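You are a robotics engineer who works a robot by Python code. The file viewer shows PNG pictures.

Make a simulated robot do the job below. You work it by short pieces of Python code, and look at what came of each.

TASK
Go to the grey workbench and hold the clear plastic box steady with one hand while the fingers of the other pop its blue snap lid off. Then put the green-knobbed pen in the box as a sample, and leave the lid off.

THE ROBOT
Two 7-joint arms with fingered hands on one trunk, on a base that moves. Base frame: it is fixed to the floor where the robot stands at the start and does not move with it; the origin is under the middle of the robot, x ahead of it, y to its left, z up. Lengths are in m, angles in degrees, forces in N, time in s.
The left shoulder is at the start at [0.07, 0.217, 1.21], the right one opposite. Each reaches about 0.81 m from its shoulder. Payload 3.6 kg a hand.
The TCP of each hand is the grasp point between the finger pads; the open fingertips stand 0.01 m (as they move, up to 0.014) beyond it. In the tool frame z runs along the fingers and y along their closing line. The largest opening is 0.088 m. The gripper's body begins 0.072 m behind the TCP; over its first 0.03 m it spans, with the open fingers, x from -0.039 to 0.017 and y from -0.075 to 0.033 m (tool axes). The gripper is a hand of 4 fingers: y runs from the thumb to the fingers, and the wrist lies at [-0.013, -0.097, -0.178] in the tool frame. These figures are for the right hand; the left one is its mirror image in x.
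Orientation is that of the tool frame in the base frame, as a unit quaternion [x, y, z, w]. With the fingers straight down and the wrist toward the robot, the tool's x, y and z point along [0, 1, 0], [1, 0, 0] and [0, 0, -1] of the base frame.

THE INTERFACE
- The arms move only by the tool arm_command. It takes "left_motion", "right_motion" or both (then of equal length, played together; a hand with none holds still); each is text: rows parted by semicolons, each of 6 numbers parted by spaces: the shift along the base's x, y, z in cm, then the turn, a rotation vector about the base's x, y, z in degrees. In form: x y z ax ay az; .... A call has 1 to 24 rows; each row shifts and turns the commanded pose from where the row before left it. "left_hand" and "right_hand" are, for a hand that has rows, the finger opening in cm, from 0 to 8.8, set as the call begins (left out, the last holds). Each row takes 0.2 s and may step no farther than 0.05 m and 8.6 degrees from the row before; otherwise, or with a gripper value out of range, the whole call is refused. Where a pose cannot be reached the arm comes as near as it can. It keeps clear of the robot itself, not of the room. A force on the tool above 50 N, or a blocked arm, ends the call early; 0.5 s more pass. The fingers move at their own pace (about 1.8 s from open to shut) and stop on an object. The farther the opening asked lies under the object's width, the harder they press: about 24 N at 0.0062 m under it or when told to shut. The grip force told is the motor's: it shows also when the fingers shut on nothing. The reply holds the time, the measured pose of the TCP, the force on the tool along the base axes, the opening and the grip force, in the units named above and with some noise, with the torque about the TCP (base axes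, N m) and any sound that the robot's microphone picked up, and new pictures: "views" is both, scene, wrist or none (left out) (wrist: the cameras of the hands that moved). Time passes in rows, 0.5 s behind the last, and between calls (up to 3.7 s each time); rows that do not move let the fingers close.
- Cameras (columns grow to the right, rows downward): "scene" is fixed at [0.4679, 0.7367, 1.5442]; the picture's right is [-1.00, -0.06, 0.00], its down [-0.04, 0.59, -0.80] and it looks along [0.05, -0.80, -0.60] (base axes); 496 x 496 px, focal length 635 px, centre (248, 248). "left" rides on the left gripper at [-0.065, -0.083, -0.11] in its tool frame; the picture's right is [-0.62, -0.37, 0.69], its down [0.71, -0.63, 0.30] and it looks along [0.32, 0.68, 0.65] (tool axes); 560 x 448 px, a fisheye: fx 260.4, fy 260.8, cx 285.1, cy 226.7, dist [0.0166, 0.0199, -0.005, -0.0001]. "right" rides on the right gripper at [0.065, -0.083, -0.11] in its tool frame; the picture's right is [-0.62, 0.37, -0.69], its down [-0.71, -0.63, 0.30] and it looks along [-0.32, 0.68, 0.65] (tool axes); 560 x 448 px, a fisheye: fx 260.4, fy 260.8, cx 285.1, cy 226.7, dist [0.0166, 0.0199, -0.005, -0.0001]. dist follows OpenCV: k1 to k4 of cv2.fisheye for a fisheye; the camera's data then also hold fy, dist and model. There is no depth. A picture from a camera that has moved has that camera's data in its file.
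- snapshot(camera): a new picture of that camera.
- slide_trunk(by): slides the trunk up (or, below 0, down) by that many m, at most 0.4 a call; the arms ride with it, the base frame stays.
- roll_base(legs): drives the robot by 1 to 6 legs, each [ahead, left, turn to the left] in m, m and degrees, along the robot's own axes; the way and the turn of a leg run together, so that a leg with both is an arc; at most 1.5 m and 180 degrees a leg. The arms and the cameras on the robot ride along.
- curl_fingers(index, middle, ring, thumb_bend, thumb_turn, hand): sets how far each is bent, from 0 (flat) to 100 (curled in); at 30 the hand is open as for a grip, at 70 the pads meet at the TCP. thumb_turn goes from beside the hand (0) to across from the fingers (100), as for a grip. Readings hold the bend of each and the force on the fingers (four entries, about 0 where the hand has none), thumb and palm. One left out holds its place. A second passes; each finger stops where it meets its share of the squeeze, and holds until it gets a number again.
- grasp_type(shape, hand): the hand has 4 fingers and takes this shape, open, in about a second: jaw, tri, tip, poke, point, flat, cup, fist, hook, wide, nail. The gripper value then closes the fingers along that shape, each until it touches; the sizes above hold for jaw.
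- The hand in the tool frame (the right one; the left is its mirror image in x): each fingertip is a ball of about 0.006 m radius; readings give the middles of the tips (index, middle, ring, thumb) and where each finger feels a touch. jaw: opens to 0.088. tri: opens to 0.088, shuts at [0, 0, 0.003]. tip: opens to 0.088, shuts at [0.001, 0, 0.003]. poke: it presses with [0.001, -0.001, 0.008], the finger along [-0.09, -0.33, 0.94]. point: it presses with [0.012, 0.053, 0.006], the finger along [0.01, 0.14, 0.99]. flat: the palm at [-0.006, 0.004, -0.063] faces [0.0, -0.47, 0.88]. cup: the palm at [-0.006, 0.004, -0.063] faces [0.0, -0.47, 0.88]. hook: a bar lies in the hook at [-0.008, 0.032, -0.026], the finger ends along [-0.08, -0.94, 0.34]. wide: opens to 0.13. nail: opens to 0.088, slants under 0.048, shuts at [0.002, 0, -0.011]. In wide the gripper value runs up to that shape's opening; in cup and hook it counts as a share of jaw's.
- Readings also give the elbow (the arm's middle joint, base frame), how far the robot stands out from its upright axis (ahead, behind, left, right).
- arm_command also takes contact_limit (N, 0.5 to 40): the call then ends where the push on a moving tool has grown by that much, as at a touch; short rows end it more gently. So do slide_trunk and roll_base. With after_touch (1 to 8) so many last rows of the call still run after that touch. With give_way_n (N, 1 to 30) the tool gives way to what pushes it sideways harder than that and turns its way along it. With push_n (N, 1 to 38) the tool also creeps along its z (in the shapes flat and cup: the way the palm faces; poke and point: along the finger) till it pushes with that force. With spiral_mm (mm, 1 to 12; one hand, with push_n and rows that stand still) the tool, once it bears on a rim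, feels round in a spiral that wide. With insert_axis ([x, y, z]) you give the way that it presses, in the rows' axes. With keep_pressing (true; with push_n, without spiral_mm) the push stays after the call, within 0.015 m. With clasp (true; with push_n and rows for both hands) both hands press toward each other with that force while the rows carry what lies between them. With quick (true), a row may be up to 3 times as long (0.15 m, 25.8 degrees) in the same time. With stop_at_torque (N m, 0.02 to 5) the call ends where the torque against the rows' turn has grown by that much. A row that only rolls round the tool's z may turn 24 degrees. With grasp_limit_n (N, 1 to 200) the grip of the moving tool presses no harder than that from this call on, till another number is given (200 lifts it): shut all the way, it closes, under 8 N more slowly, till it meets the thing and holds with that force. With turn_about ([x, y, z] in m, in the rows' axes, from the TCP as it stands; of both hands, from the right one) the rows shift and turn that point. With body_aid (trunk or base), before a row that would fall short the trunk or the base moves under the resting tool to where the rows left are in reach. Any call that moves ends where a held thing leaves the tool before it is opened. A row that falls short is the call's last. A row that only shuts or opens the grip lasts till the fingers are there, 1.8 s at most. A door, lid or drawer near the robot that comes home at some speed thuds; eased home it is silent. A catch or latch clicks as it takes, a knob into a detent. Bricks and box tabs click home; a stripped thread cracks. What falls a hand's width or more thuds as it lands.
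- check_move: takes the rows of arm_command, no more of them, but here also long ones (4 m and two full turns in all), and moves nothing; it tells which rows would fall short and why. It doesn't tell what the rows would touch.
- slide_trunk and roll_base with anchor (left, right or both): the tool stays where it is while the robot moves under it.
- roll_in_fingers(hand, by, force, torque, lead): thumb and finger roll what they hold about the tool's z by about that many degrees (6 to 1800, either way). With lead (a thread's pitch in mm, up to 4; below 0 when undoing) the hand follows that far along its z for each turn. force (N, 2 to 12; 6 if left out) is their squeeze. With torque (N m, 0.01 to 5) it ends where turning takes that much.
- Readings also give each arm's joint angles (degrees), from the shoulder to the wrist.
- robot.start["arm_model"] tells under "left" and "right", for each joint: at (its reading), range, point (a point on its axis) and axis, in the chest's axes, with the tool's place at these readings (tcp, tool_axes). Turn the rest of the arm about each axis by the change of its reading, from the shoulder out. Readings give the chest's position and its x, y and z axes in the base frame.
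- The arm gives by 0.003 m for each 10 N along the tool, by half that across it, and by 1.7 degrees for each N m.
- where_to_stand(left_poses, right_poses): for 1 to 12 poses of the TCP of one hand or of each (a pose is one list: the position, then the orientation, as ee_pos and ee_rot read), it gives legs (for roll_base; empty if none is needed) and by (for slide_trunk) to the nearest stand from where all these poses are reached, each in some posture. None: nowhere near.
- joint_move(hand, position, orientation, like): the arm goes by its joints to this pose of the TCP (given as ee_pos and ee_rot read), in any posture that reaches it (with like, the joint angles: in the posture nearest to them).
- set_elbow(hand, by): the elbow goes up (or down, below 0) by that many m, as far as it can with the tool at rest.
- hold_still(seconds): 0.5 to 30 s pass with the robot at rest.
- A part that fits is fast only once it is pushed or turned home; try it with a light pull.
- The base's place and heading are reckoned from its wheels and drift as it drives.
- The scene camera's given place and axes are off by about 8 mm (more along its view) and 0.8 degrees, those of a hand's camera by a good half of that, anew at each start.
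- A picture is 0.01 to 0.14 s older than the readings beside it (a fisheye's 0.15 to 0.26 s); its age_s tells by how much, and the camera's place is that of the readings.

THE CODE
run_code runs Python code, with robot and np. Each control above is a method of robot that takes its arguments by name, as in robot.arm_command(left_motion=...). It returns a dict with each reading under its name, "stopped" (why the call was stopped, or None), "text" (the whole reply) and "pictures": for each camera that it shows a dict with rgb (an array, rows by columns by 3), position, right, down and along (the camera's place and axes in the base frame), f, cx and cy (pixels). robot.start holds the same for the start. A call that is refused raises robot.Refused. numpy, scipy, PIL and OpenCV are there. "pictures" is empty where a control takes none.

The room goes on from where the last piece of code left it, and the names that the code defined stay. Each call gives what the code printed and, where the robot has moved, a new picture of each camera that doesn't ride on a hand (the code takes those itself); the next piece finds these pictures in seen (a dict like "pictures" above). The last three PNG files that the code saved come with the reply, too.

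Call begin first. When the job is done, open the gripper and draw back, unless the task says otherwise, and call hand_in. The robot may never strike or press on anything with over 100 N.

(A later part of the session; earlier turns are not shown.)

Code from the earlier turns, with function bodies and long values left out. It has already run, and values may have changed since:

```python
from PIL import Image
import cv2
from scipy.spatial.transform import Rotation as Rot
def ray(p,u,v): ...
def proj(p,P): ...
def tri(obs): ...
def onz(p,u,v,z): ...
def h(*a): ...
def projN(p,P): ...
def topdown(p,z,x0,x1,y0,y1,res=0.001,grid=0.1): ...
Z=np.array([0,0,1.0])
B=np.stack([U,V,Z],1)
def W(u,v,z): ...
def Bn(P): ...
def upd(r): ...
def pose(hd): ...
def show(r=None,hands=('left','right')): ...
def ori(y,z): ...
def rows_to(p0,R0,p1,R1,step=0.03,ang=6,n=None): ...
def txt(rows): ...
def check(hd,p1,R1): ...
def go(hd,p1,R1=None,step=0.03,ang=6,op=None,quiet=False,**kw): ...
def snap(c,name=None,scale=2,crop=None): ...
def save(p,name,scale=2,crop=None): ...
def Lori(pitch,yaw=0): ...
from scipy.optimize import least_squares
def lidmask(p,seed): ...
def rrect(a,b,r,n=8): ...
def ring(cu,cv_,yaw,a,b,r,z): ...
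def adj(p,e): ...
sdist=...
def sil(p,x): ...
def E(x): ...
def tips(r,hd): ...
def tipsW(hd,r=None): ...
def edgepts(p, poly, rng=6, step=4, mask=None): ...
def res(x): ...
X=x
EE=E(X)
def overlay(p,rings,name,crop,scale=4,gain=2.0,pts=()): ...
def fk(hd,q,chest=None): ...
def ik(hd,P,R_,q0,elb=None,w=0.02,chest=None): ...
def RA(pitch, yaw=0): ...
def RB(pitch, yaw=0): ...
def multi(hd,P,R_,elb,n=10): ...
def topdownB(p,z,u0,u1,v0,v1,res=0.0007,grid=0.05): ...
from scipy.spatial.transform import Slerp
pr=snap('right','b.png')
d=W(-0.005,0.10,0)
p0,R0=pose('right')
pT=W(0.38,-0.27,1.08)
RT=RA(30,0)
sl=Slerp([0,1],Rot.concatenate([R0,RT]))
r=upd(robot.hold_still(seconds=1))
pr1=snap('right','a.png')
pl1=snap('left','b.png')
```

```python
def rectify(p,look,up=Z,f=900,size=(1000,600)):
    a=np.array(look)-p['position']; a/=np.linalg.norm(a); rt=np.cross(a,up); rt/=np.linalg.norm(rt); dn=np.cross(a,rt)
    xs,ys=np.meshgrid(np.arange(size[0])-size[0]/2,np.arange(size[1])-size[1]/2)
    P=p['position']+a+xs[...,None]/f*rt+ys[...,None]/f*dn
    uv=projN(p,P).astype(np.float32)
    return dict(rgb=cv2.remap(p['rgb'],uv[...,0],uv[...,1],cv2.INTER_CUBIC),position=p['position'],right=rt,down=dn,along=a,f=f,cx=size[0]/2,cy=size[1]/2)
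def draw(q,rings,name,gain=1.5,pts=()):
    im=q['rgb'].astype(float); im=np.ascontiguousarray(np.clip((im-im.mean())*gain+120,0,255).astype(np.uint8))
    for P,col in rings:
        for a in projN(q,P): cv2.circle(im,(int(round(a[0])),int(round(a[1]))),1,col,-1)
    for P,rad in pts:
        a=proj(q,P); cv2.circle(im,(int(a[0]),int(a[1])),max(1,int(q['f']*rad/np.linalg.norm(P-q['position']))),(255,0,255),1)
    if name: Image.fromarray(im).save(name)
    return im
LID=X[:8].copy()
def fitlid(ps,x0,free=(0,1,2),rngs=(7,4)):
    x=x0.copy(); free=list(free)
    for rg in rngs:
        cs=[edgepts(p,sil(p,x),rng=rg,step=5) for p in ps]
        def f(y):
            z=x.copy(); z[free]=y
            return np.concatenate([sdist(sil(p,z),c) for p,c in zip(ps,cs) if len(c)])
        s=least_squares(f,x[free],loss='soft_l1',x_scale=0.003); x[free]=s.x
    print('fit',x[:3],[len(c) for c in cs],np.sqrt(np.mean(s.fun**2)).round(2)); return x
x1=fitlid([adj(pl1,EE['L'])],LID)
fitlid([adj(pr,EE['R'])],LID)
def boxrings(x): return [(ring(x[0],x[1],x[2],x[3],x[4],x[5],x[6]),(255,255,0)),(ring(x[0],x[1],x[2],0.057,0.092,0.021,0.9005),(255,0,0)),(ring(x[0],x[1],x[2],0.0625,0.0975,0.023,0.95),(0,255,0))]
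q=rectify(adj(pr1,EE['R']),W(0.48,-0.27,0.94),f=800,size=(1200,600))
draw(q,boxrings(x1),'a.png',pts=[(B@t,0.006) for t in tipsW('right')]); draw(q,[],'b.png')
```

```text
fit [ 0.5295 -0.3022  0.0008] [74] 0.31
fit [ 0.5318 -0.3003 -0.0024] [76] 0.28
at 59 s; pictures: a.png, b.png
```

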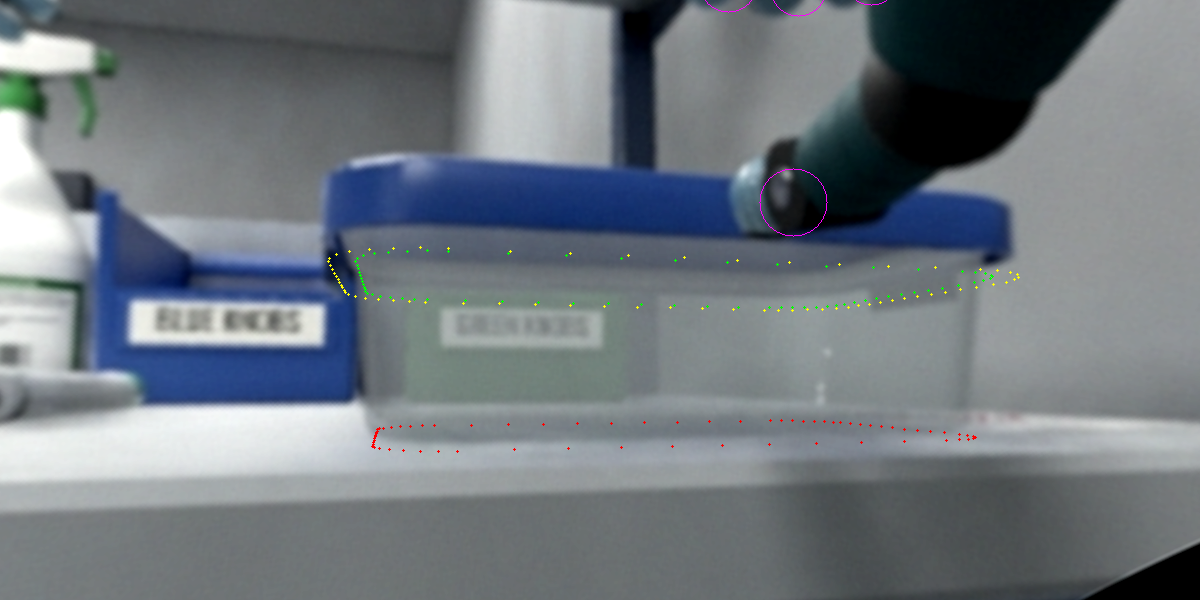

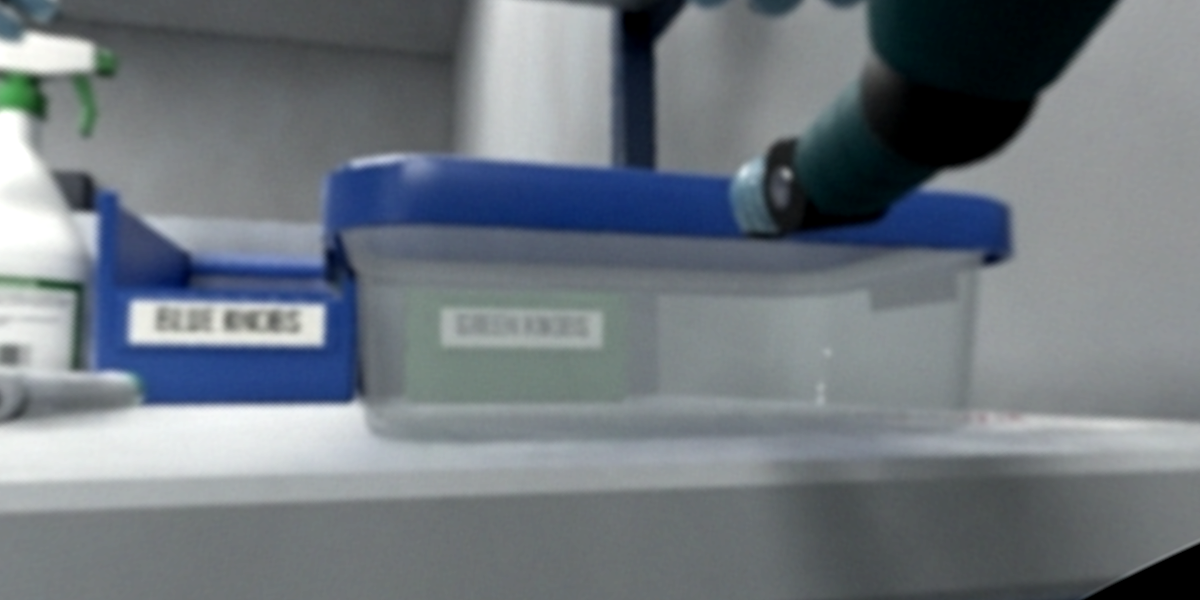

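```python
r=go('right',W(0.375,-0.29,0.97),RA(15),quiet=True)
check('left',W(0.5295,-0.18,0.95),Lori(16))
r=go('left',W(0.5295,-0.175,0.99),Lori(18),step=0.015,ang=3)
r=go('left',W(0.5295,-0.18,0.955),Lori(16),step=0.008,ang=2,contact_limit=4)
P,R_,pts=fk('left',r['left_joint angles']); print(np.array([Bn(p) for p in pts]))
print(tipsW('left'))
pr2=snap('right','a.png'); pl2=snap('left','b.png')
```

```text
every row is in reach
left fingertips at the last pose, as now bent (base frame): [[0.602, 0.169, 0.958], [0.602, 0.172, 0.945], [0.598, 0.178, 0.932], [0.481, 0.097, 0.954]]
t 61.4 stopped: None
  left uvz [ 0.5304 -0.1762  0.9896] y [ 1. -0. -0.] z [-0.   -0.95 -0.31] F [0.1 0.2 0.1] T [-0.04  0.01 -0.01] open 0.1295 grip 0.0
      elbow [0.35  0.308 1.013] q [26.6, 36.7, -46.3, 106.5, -6.0, -34.6, 130.9] ff [0.1, 0.1, 0.0, 0.0, 0.0, 0.1] bend [13.0, 15.0, 12.0, 0.0, 100.0]
t 63.2 stopped: None
  left uvz [ 0.5311 -0.1807  0.9542] y [ 1.    0.01 -0.  ] z [ 0.01 -0.96 -0.28] F [-0.3  0.4  1.1] T [ 0.    0.   -0.03] open 0.1295 grip 0.1
      elbow [0.331 0.297 0.99 ] q [22.0, 32.2, -44.5, 100.7, -15.6, -28.2, 135.7] ff [0.0, 0.1, 0.0, 0.1, 0.0, 0.0] bend [13.0, 15.0, 12.0, 0.0, 100.0]
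[[ 0.1321  0.189   1.2125]
 [ 0.1676  0.2471  1.2125]
 [ 0.2132  0.2712  1.1473]
 [ 0.3306  0.3004  0.9928]
 [ 0.3758  0.2044  0.977 ]
 [ 0.4343 -0.0067  0.992 ]
 [ 0.4677 -0.0487  0.9798]]
[[ 0.6018 -0.17    0.9618]
 [ 0.602  -0.1671  0.9483]
 [ 0.6021 -0.1615  0.9356]
 [ 0.4602 -0.169   0.9587]]
at 63 s; pictures: scene, a.png, b.png
```

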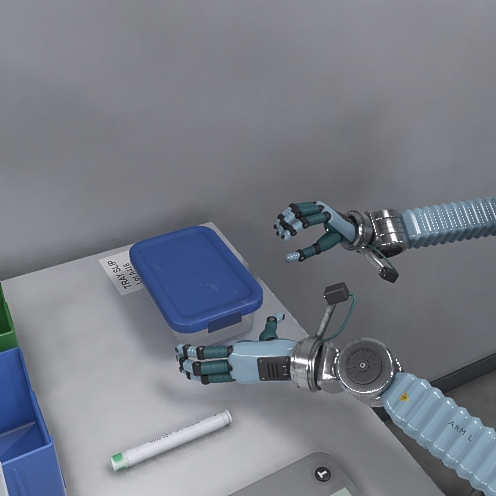

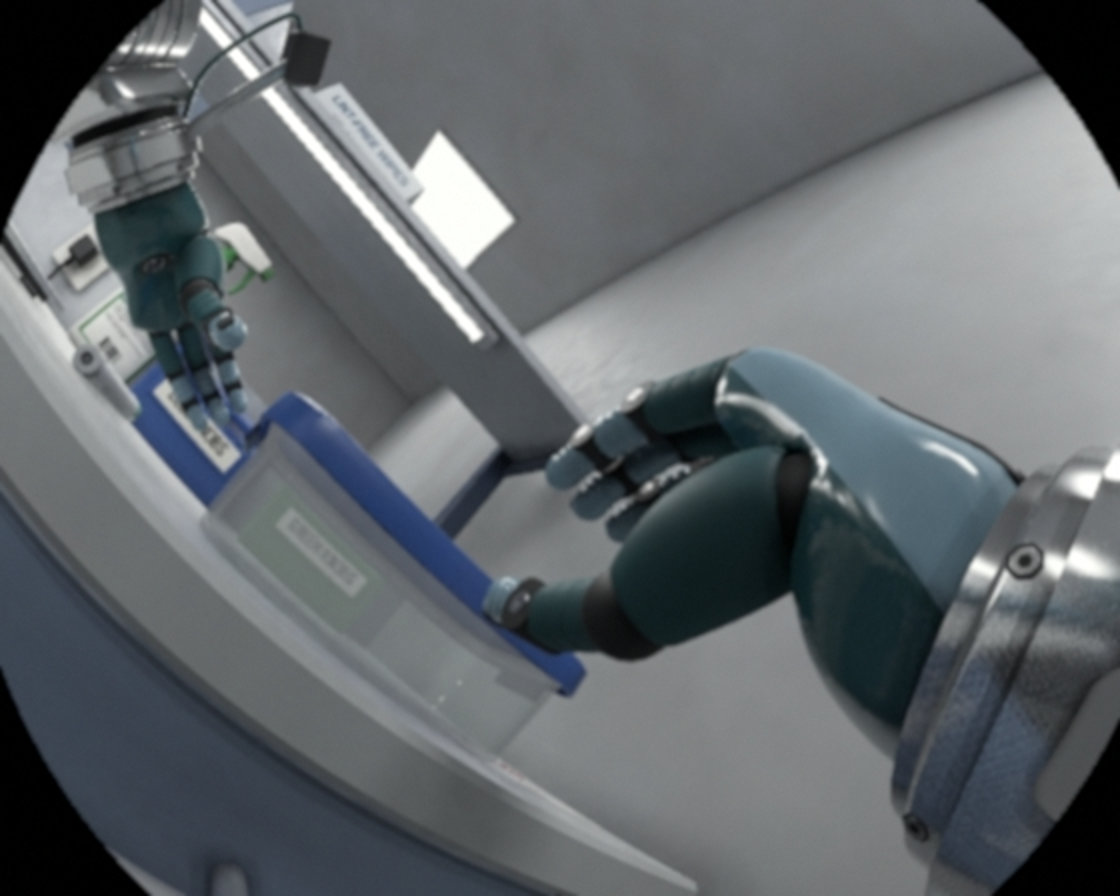

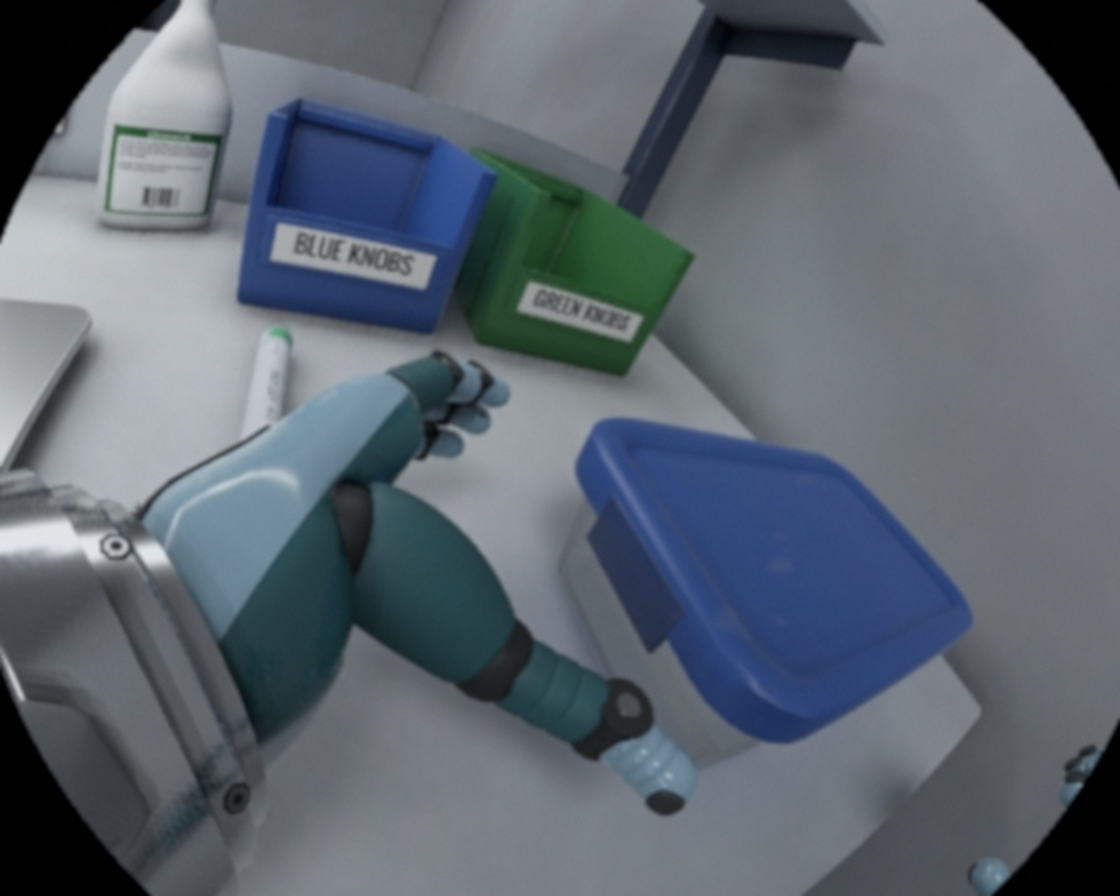

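```python
r=upd(robot.set_elbow(hand='left',by=0.08)); show(r,('left',))
P,R_,pts=fk('left',r['left_joint angles']); print(np.array([Bn(p) for p in pts]))
r=go('right',W(0.375,-0.29,0.97),RA(15,15),step=0.015,ang=3)
pr3=snap('right')
q=rectify(adj(pr3,EE['R']),W(0.47,-0.10,0.95),f=700,size=(1200,700))
grid=[(np.array([W(0.434,v,z) for v in np.arange(-0.2,0.15,0.005)]),(255,255,0) if i%2 else (255,0,0)) for i,z in enumerate(np.arange(0.90,0.961,0.01))]
draw(q,grid,'a.png',pts=[(B@t,0.006) for t in tipsW('left')]+[(pts[5],0.04)])
```

```text
t 64.7 stopped: None
  left uvz [ 0.5312 -0.1803  0.9539] y [ 1.    0.01 -0.  ] z [ 0.01 -0.96 -0.28] F [-0.3 -0.3 -0.7] T [-0.   -0.02  0.02] open 0.1295 grip 0.1
      elbow [0.4   0.305 1.071] q [48.7, 44.0, -78.2, 100.9, -26.3, -36.2, 172.3] ff [0.0, 0.0, 0.1, 0.1, 0.1, 0.0] bend [13.0, 15.0, 12.0, 0.0, 100.0]
[[ 0.1318  0.1876  1.2124]
 [ 0.1673  0.2457  1.2124]
 [ 0.2358  0.2715  1.1729]
 [ 0.4009  0.3045  1.0723]
 [ 0.4281  0.2071  1.0364]
 [ 0.4336 -0.008   0.9926]
 [ 0.4671 -0.05    0.9804]]
t 66.2 stopped: None
  right uvz [ 0.3763 -0.2884  0.972 ] y [0.25 0.07 0.97] z [ 0.93  0.25 -0.26] F [ 0.2 -0.1 -0.4] T [ 0.03  0.01 -0.01] open 0.034 grip 0.0
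      elbow [-0.121 -0.268  0.983] q [-0.8, 36.0, -18.8, 96.9, -9.1, 38.5, 46.8] ff [0.1, 0.0, 0.0, 0.0, 0.0, 0.0] bend [54.0, 54.0, 54.0, 55.0, 100.0]
at 66 s; pictures: scene, a.png
```

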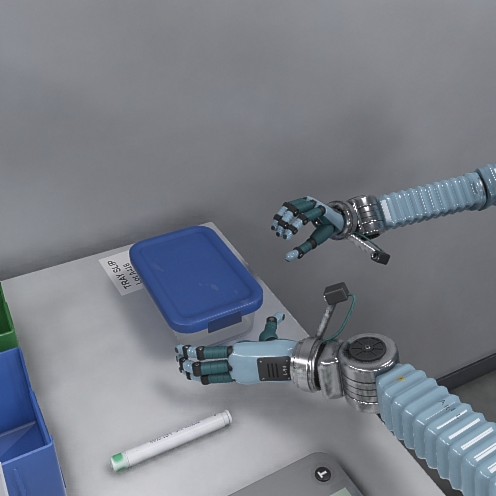

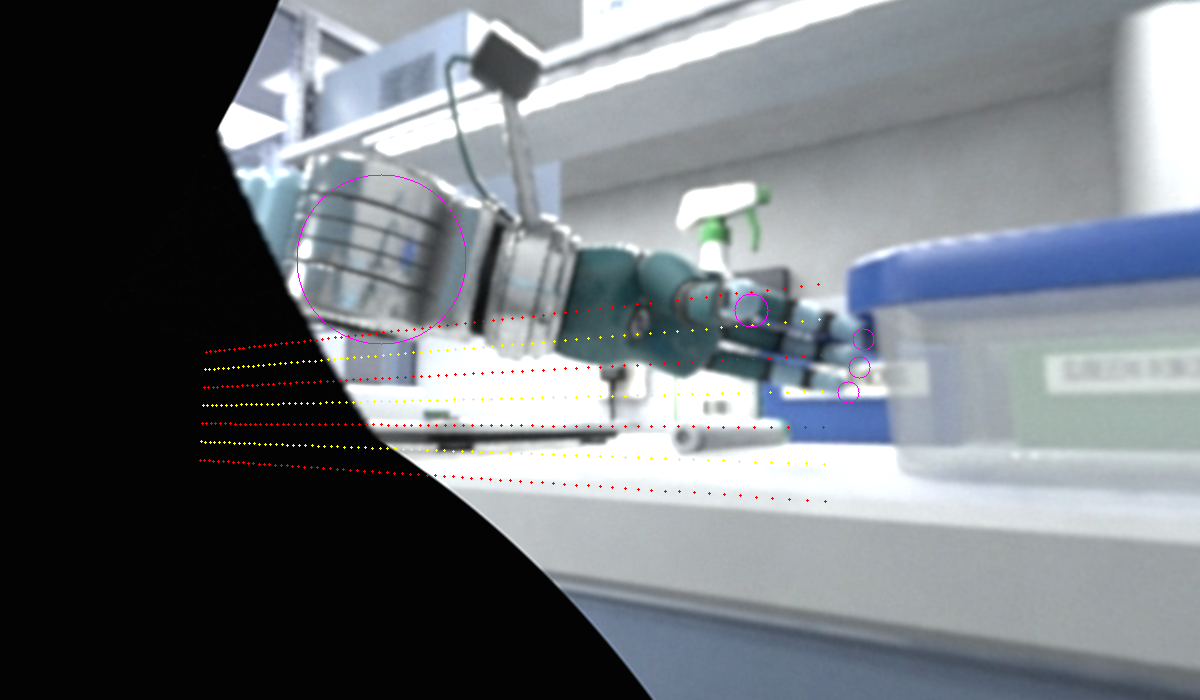

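```python
r=go('left',W(0.5295,-0.182,0.9295),Lori(13.5),step=0.004,ang=1,contact_limit=3)
print(tipsW('left'))
pl3=snap('left'); pr3=snap('right')
x1=fitlid([adj(pl3,EE['L'])],x1)
q=rectify(adj(pr3,EE['R']),W(0.47,-0.12,0.95),f=700,size=(1200,600))
draw(q,[],'a.png',gain=1.0)
q=rectify(adj(pl3,EE['L']),W(0.53,-0.21,0.93),f=800,size=(1100,800))
draw(q,boxrings(x1),'b.png',gain=1.3,pts=[(B@t,0.006) for t in tipsW('left')])
```

```text
t 68.0 stopped: None
  left uvz [ 0.5291 -0.1797  0.9307] y [ 1. -0. -0.] z [-0.   -0.97 -0.23] F [-0.8  0.5  0. ] T [-0.   -0.02 -0.02] open 0.1295 grip 0.2
      elbow [0.373 0.304 1.035] q [37.3, 40.2, -68.1, 96.6, -35.8, -30.8, 173.6] ff [0.0, 0.1, 0.0, 0.1, 0.1, 0.1] bend [13.0, 15.0, 12.0, 0.0, 100.0]
[[ 0.5998 -0.1691  0.938 ]
 [ 0.6001 -0.1669  0.9243]
 [ 0.6002 -0.1618  0.9114]
 [ 0.4582 -0.1673  0.9345]]
fit [ 0.5284 -0.2998  0.0034] [87] 1.09
at 68 s; pictures: scene, a.png, b.png
```

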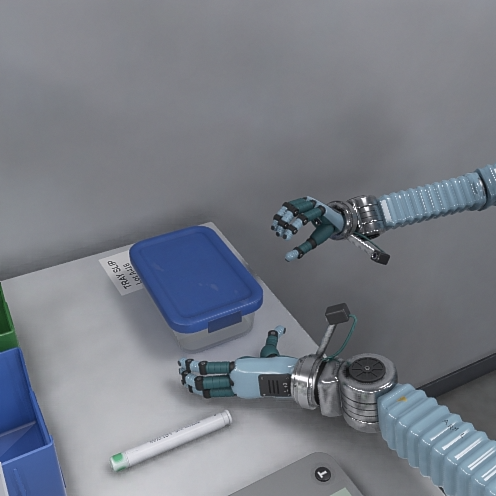

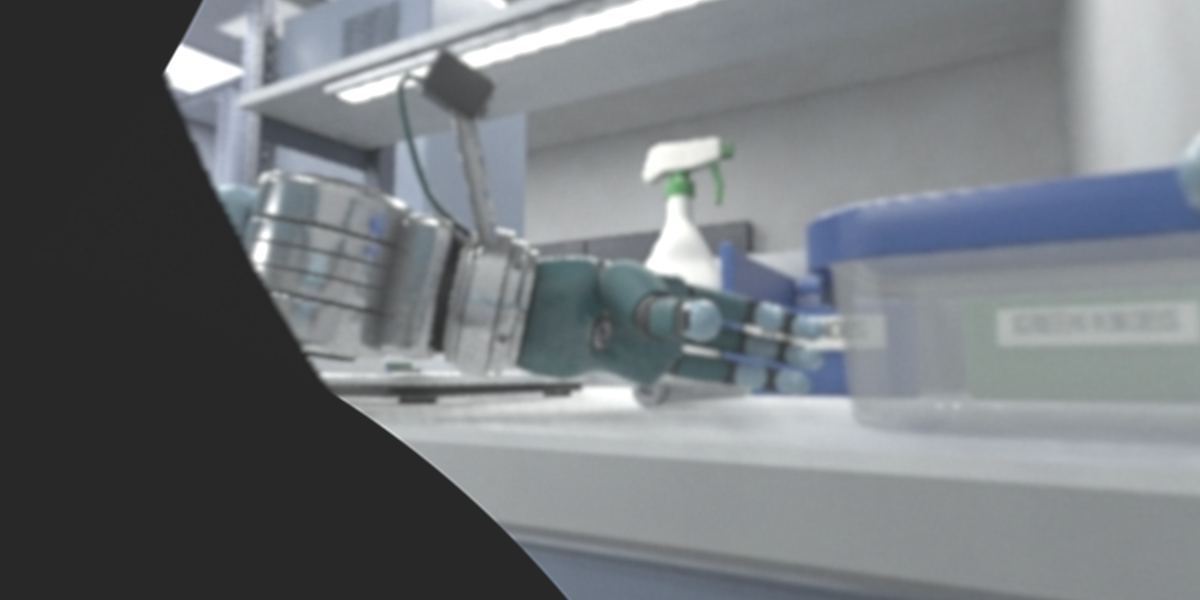

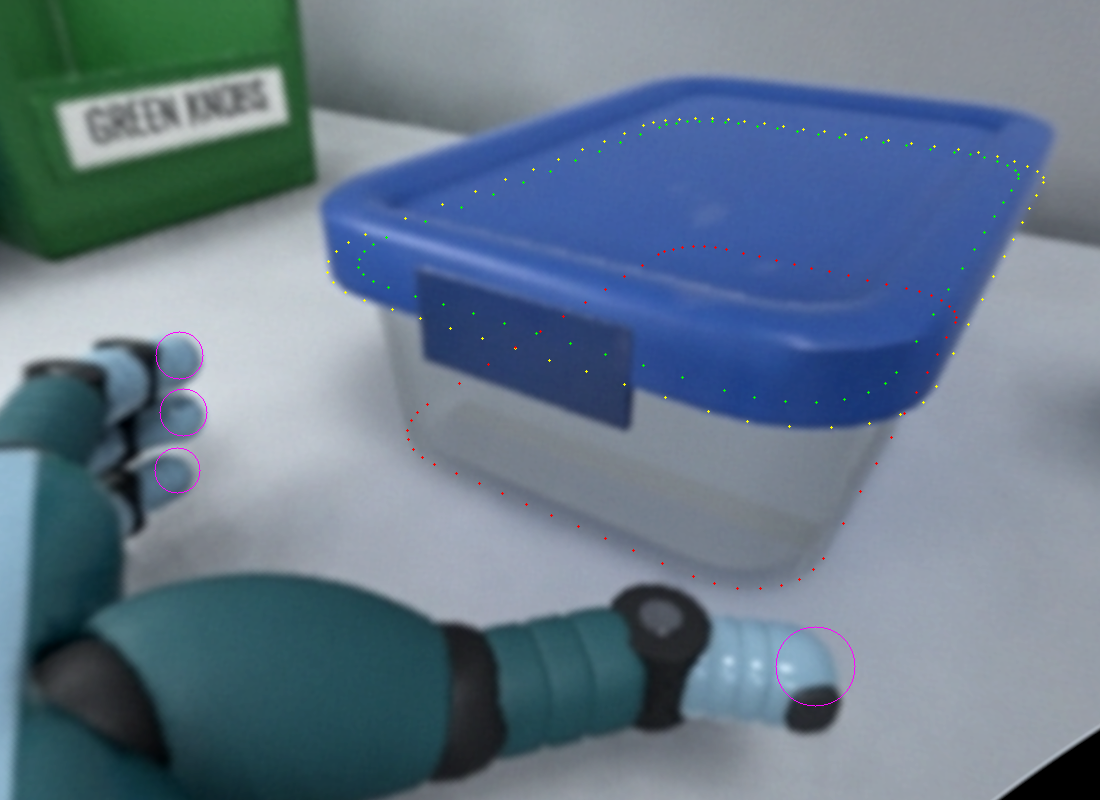

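```python
r=upd(robot.set_elbow(hand='left',by=-0.015)); show(r,('left',))
def scenelid(x0):
    p=snap('scene'); return fitlid([adj(p,EE['S'])],x0,rngs=(5,3)),p
xs0,_=scenelid(LID)
for v in (-0.205,-0.22,-0.228,-0.234,-0.24):
    r=go('left',W(0.529,v,0.929),Lori(13.5),step=0.003,ang=1,contact_limit=2.5)
    xs,_=scenelid(xs0)
    if r['stopped'] or 'left_touch' in r or np.linalg.norm(xs[:2]-xs0[:2])>0.001: break
print(tipsW('left'))
pl4=snap('left'); pr4=snap('right')
q=rectify(adj(pl4,EE['L']),W(0.53,-0.22,0.93),f=700,size=(1100,800)); draw(q,[],'b.png',gain=1.3)
q=rectify(adj(pr4,EE['R']),W(0.47,-0.20,0.94),f=900,size=(1200,600)); draw(q,[],'a.png',gain=1.2)
```

```text
t 68.7 stopped: None
  left uvz [ 0.529  -0.1799  0.9304] y [ 1. -0.  0.] z [-0.   -0.97 -0.23] F [-0.2  0.3 -0.3] T [-0.02  0.02  0.  ] open 0.1295 grip 0.1
      elbow [0.357 0.308 1.02 ] q [30.9, 37.8, -60.0, 96.3, -35.1, -27.9, 166.6] ff [0.1, 0.1, 0.0, 0.0, 0.0, 0.0] bend [13.0, 15.0, 12.0, 0.0, 100.0]
fit [ 0.5285 -0.3033  0.0005] [58] 0.27
t 71.0 stopped: None
  left uvz [ 0.5301 -0.2069  0.931 ] y [ 1. -0.  0.] z [-0.   -0.97 -0.23] F [0.6 0.1 0.4] T [-0.01  0.02  0.03] open 0.1295 grip 0.0
      elbow [0.328 0.274 0.984] q [24.1, 27.1, -48.1, 91.8, -29.1, -23.7, 148.5] ff [0.0, 0.0, 0.0, 0.1, 0.0, 0.1] bend [13.0, 15.0, 12.0, 0.0, 100.0]
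fit [ 0.5286 -0.3032  0.0015] [60] 0.27
t 72.4 stopped: None
  left uvz [ 0.5279 -0.2209  0.9289] y [ 1. -0. -0.] z [-0.   -0.97 -0.24] F [ 0.2  0.3 -0.4] T [ 0.03 -0.02  0.01] open 0.1295 grip 0.0
      elbow [0.329 0.261 0.984] q [25.5, 24.8, -48.8, 89.4, -28.7, -24.0, 147.7] ff [0.0, 0.0, 0.0, 0.1, 0.0, 0.0] bend [13.0, 15.0, 12.0, 0.0, 100.0]
fit [ 0.5286 -0.3033  0.0018] [59] 0.29
t 73.5 stopped: None
  left uvz [ 0.5294 -0.2271  0.9261] y [ 1. -0. -0.] z [-0.   -0.97 -0.24] F [-0.  -0.2 -0.3] T [-0.04 -0.03 -0.01] open 0.1295 grip 0.1
      elbow [0.329 0.255 0.985] q [26.1, 23.3, -48.8, 87.6, -29.0, -23.7, 147.5] ff [0.1, 0.1, 0.1, 0.0, 0.0, 0.1] bend [13.0, 15.0, 12.0, 0.0, 100.0]
fit [ 0.5286 -0.3033  0.0009] [58] 0.27
t 74.6 stopped: None
  left uvz [ 0.5293 -0.2343  0.9308] y [ 1.   -0.   -0.01] z [-0.   -0.97 -0.23] F [ 0.1  0.1 -0.2] T [ 0.02 -0.02  0.02] open 0.1296 grip 0.1
      elbow [0.327 0.247 0.984] q [26.8, 22.2, -48.8, 86.9, -28.6, -23.9, 147.2] ff [0.0, 0.0, 0.0, 0.0, 0.0, 0.0] bend [13.0, 15.0, 12.0, 0.0, 100.0]
fit [ 0.5328 -0.3026  0.0269] [50] 0.26
[[ 0.6    -0.2236  0.9375]
 [ 0.6002 -0.2214  0.9238]
 [ 0.6002 -0.2164  0.9109]
 [ 0.4576 -0.2221  0.9349]]
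at 75 s; pictures: scene, b.png, a.png
```

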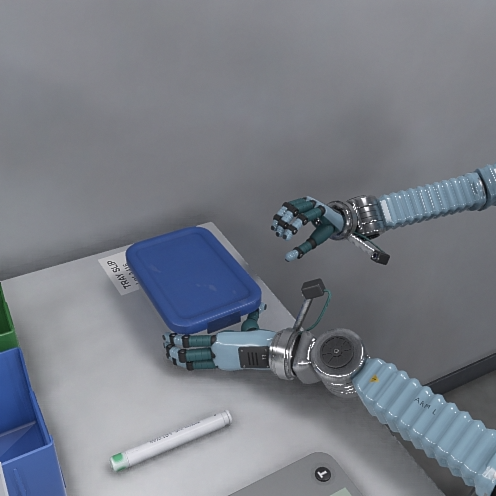

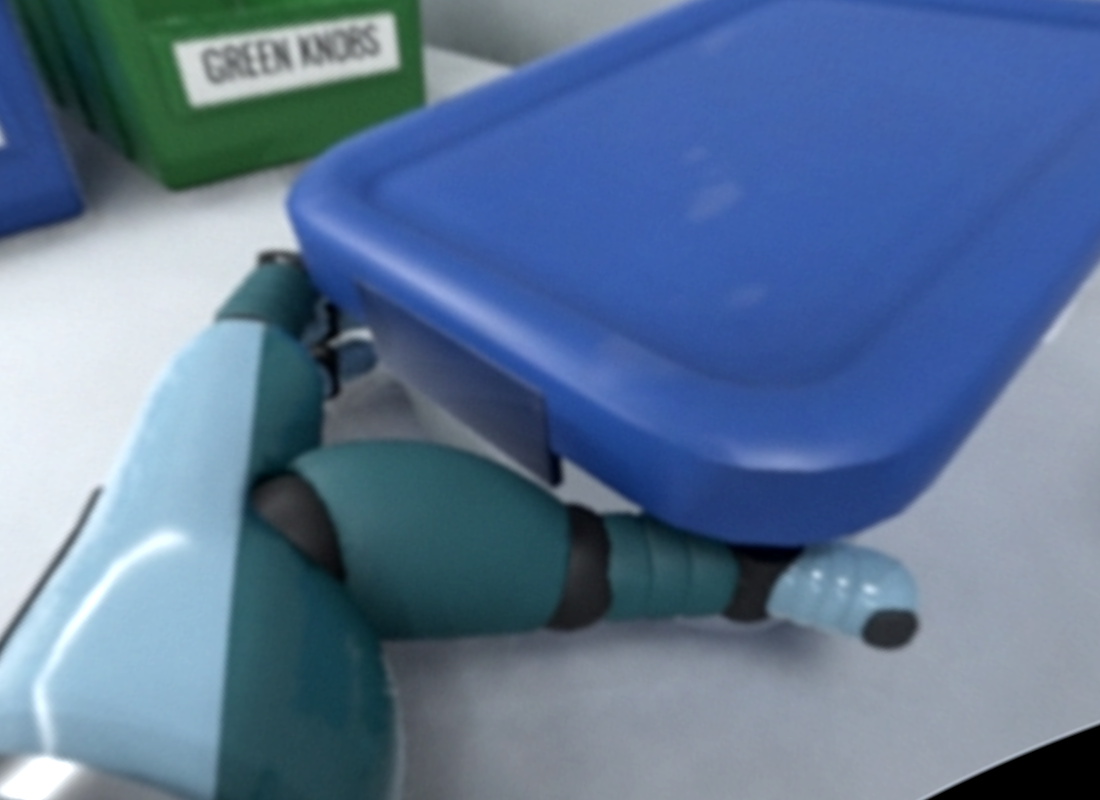

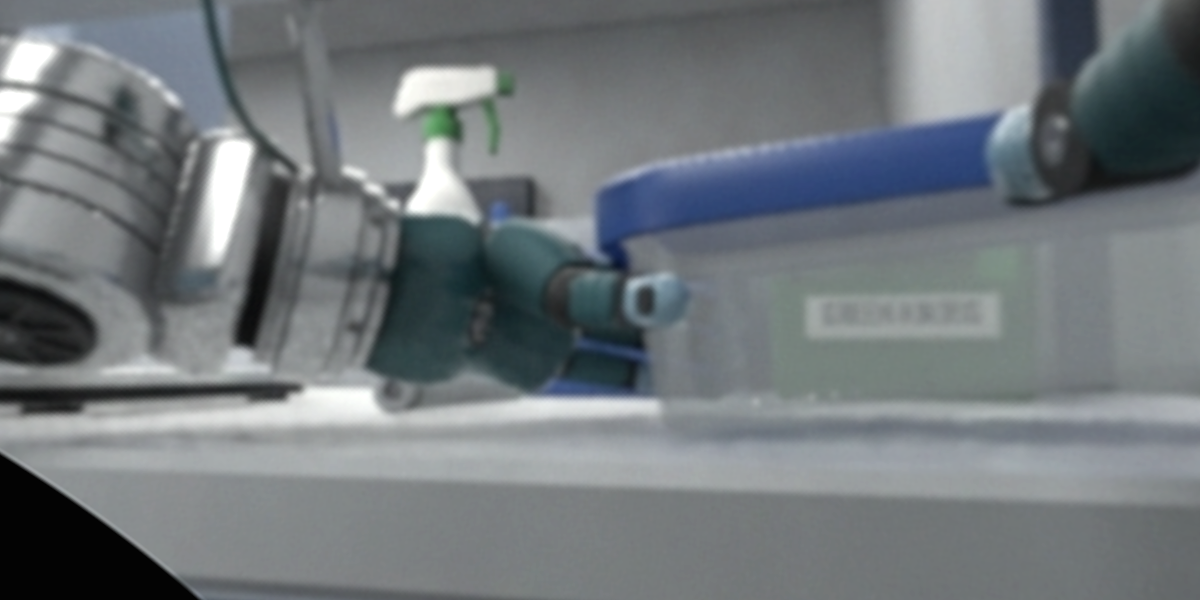

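```python
r=upd(robot.set_elbow(hand='left',by=0.03)); show(r,('left',))
r=go('left',W(0.528,-0.237,0.929),Lori(13.5),step=0.002,ang=1,contact_limit=2.5)
xs,_=scenelid(xs)
r=upd(robot.arm_command(left_motion='; '.join(['0 0 0 0 0 0']*8),left_hand=10.5,grasp_limit_n=12)); show(r,('left',)); tips(r,'left'); print(tipsW('left'))
xs,ps=scenelid(xs)
save(ps,'c.png',5,(120,220,320,390))
pl4=snap('left'); pr4=snap('right')
q=rectify(adj(pl4,EE['L']),W(0.53,-0.22,0.93),f=700,size=(1100,800)); draw(q,[],'b.png',gain=1.3)
q=rectify(adj(pr4,EE['R']),W(0.47,-0.20,0.94),f=900,size=(1200,600)); draw(q,[],'a.png',gain=1.2)
```

```text
t 76.0 stopped: None
  left uvz [ 0.529  -0.2342  0.9311] y [ 1.   -0.   -0.01] z [-0.   -0.97 -0.23] F [-0.8  0.6 -0.1] T [ 0.03 -0.02  0.02] open 0.1295 grip 0.1
      elbow [0.36  0.252 1.008] q [35.6, 27.8, -61.5, 87.0, -33.1, -28.3, 163.6] ff [0.0, 0.0, 0.0, 0.0, 0.0, 0.0] bend [13.0, 15.0, 12.0, 0.0, 100.0]
t 76.8 stopped: None
  left uvz [ 0.5296 -0.2378  0.9287] y [ 1. -0.  0.] z [-0.   -0.97 -0.23] F [-0.1 -0.1  0.4] T [-0.01 -0.02  0.  ] open 0.1295 grip 0.0
      elbow [0.355 0.248 1.005] q [33.8, 26.0, -59.2, 85.9, -34.1, -27.3, 161.2] ff [0.0, 0.0, 0.1, 0.0, 0.4, 0.1] bend [13.0, 15.0, 12.0, 0.0, 100.0]
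   left_touch [None, None, None, [-0.0008, -0.05, -0.0179]]
fit [ 0.5329 -0.3029  0.0287] [49] 0.4
t 78.9 stopped: None
  left uvz [ 0.5301 -0.2376  0.9289] y [ 1. -0.  0.] z [-0.   -0.97 -0.23] F [0.4 0.  1.3] T [-0.01  0.03 -0.02] open 0.1192 grip 4.5
      elbow [0.355 0.248 1.005] q [33.8, 26.1, -59.2, 85.9, -34.1, -27.3, 161.3] ff [1.5, 0.1, 0.0, 0.0, 1.6, 0.1] bend [22.0, 22.0, 23.0, 0.0, 100.0]
   left_touch [[-0.0064, 0.0578, -0.0049], None, None, [0.0002, -0.0459, -0.0168]]
left wide bend [22.0, 22.0, 23.0, 0.0, 100.0] open 0.1192 tips [[-0.0052, 0.0618, -0.0059], [0.0097, 0.0633, -0.005], [0.0232, 0.0591, -0.0045], [0.0003, -0.0628, -0.0074]]
[[ 0.5919 -0.2331  0.9354]
 [ 0.5934 -0.2306  0.9207]
 [ 0.5892 -0.2279  0.9074]
 [ 0.4673 -0.2302  0.9303]]
fit [ 0.5317 -0.3091  0.0386] [49] 0.49
at 79 s; pictures: scene, c.png, b.png, a.png
```

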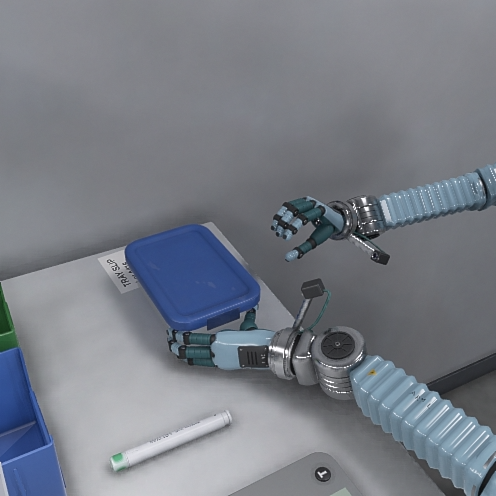

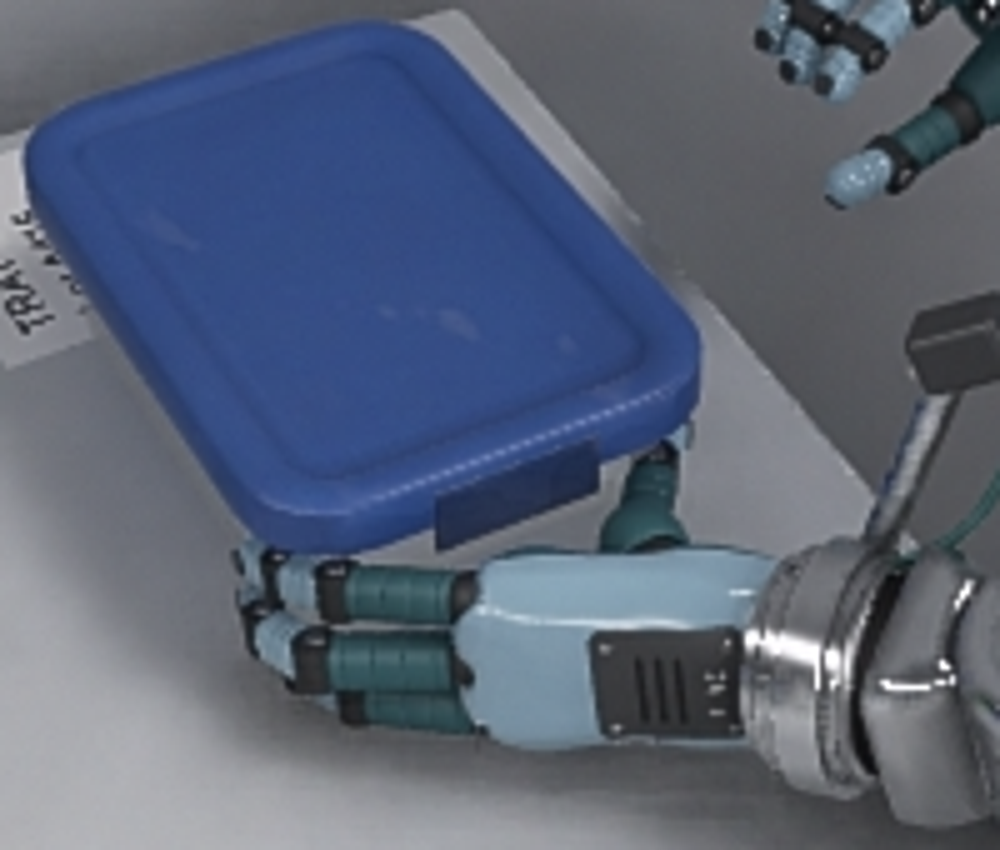

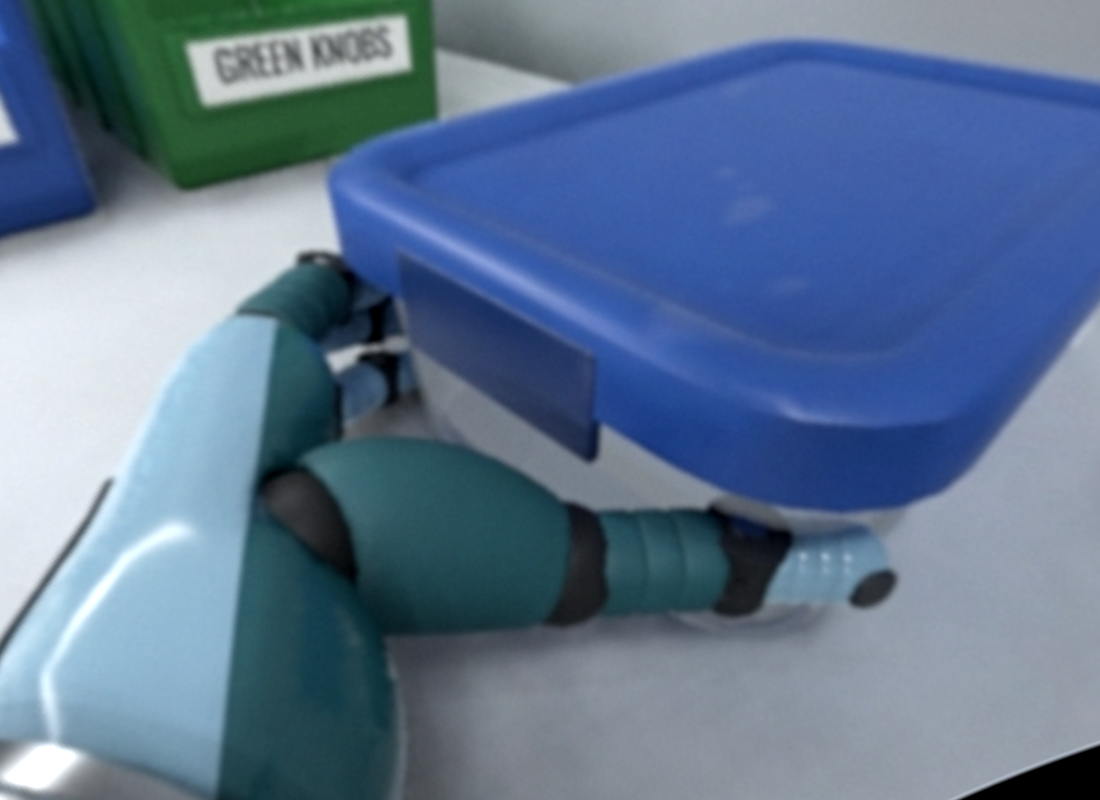

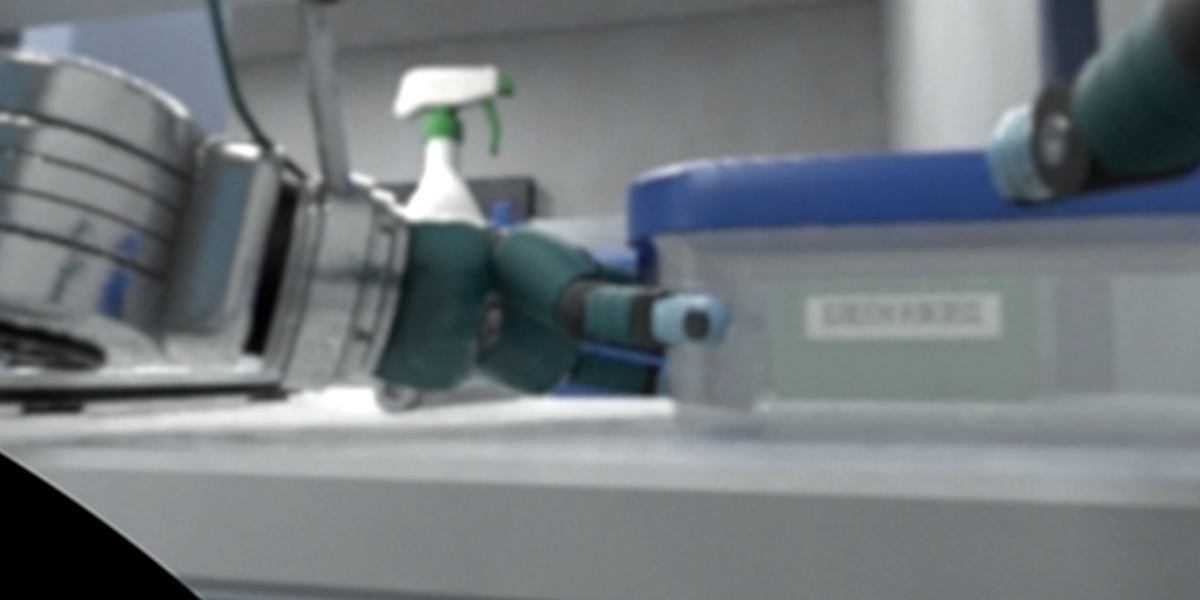

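```python
Z6='0 0 0 0 0 0'
def still(n): return '; '.join([Z6]*n)
r=upd(robot.arm_command(left_motion=still(8),left_hand=0,grasp_limit_n=22)); show(r,('left',)); tips(r,'left'); print(r['text'][:200])
r=upd(robot.hold_still(seconds=1.5)); show(r,('left',)); tips(r,'left')
xs,ps=scenelid(xs)
def looks(at=(0.47,-0.22,0.94)):
    global pl4,pr4
    pl4=snap('left'); pr4=snap('right')
    q=rectify(adj(pl4,EE['L']),W(0.53,-0.24,0.94),f=650,size=(1100,700)); draw(q,[],'b.png',gain=1.3)
    q=rectify(adj(pr4,EE['R']),W(*at),f=800,size=(1200,600)); draw(q,[],'a.png',gain=1.2)
looks()
```

```text
t 81.0 stopped: None
  left uvz [ 0.5299 -0.2376  0.9289] y [ 1. -0.  0.] z [-0.   -0.97 -0.23] F [ 0.1  0.3 -0.3] T [-0.03 -0.01  0.03] open 0.1117 grip 5.4
      elbow [0.355 0.248 1.005] q [33.8, 26.1, -59.2, 85.9, -34.1, -27.3, 161.3] ff [1.2, 0.0, 0.1, 0.0, 1.0, 0.0] bend [23.0, 23.0, 25.0, 0.0, 100.0]
   left_touch [[-0.0061, 0.0559, -0.0035], None, None, [-0.0014, -0.0568, -0.0028]]
left wide bend [23.0, 23.0, 25.0, 0.0, 100.0] open 0.1117 tips [[-0.0051, 0.0602, -0.0042], [0.0091, 0.06, -0.0038], [0.0233, 0.0571, -0.0037], [-0.0003, -0.0614, -0.005]]
clock: 81.0
left_ee_pos: [0.576, 0.0743, 0.9289]
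left_ee_rot: [0.384, 0.684, -0.303, 0.541]
left_wrist_force: [-0.1, 0.3, -0.3]
left_mean force: [-0.11, 0.37, 0.03]
left_ft_torque: [-0.02, -0.02, 0.03
t 82.6 stopped: None
  left uvz [ 0.5301 -0.2376  0.9288] y [ 1. -0.  0.] z [-0.   -0.97 -0.23] F [-0.4  1.4  0.5] T [0.03 0.03 0.  ] open 0.0979 grip 5.1
      elbow [0.355 0.248 1.005] q [33.8, 26.1, -59.2, 85.9, -34.1, -27.3, 161.3] ff [0.5, 0.0, 0.1, 0.0, 0.7, 0.0] bend [30.0, 28.0, 30.0, 38.0, 97.0]
   left_touch [[-0.0063, 0.0494, 0.0046], None, None, [-0.0023, -0.0467, 0.0025]]
left wide bend [30.0, 28.0, 30.0, 38.0, 97.0] open 0.0979 tips [[-0.0048, 0.0516, -0.0003], [0.0096, 0.0535, 0.0008], [0.0233, 0.0499, 0.0], [0.0005, -0.0514, 0.0002]]
fit [ 0.5327 -0.3271  0.0468] [59] 0.24
at 83 s; pictures: scene, b.png, a.png
```

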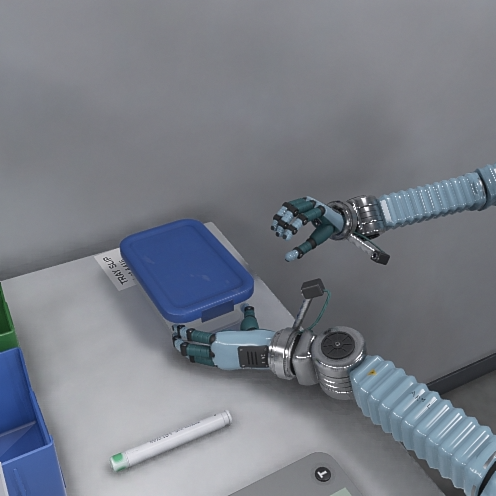

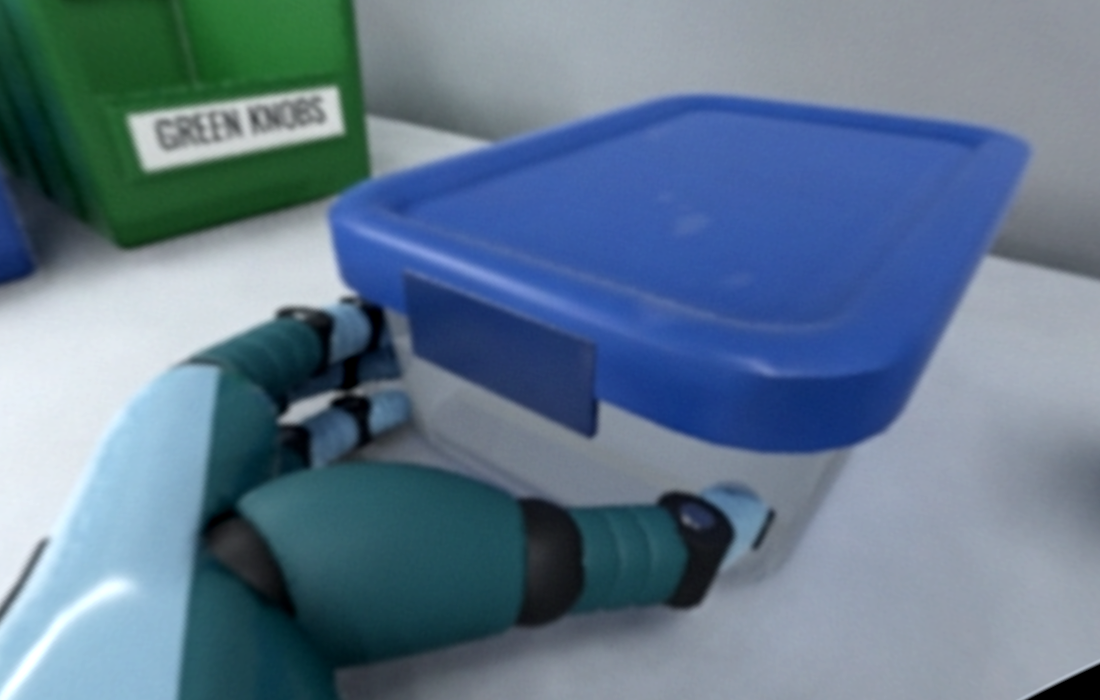

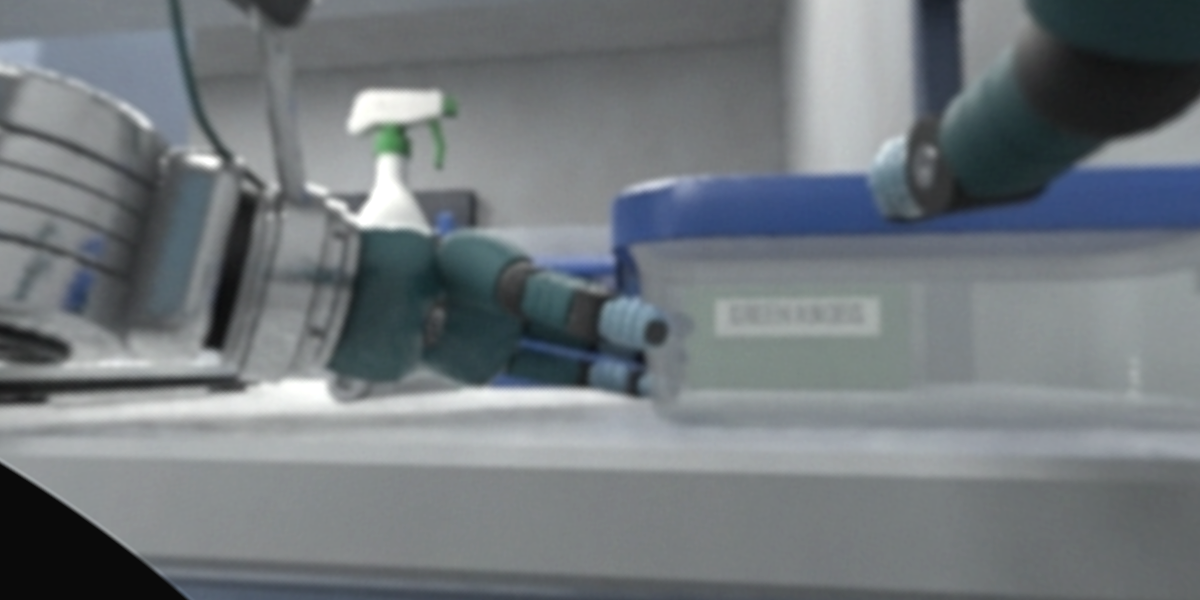

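```python
r=upd(robot.arm_command(left_motion=still(4),left_hand=13,grasp_limit_n=200)); show(r,('left',)); tips(r,'left')
xs,ps=scenelid(xs)
pl5=snap('left'); 
x1=fitlid([adj(pl5,EE['L'])],xs)
save(ps,'c.png',5,(100,200,320,390))
```

```text
t 84.9 stopped: None
  left uvz [ 0.5301 -0.2378  0.9288] y [ 1. -0.  0.] z [-0.   -0.97 -0.23] F [-0.1 -0.  -0.5] T [-0.01 -0.02 -0.01] open 0.1294 grip 0.1
      elbow [0.355 0.248 1.005] q [33.8, 26.0, -59.2, 85.9, -34.1, -27.3, 161.3] ff [0.0, 0.0, 0.1, 0.0, 0.1, 0.1] bend [13.0, 15.0, 12.0, 0.0, 100.0]
left wide bend [13.0, 15.0, 12.0, 0.0, 100.0] open 0.1294 tips [[-0.0048, 0.0715, -0.0123], [0.0085, 0.0707, -0.0116], [0.0233, 0.071, -0.0139], [-0.0003, -0.0704, -0.0127]]
fit [ 0.5326 -0.3276  0.0463] [61] 0.27
fit [ 0.5337 -0.3261  0.0502] [98] 1.04
at 85 s; pictures: scene, c.png
```

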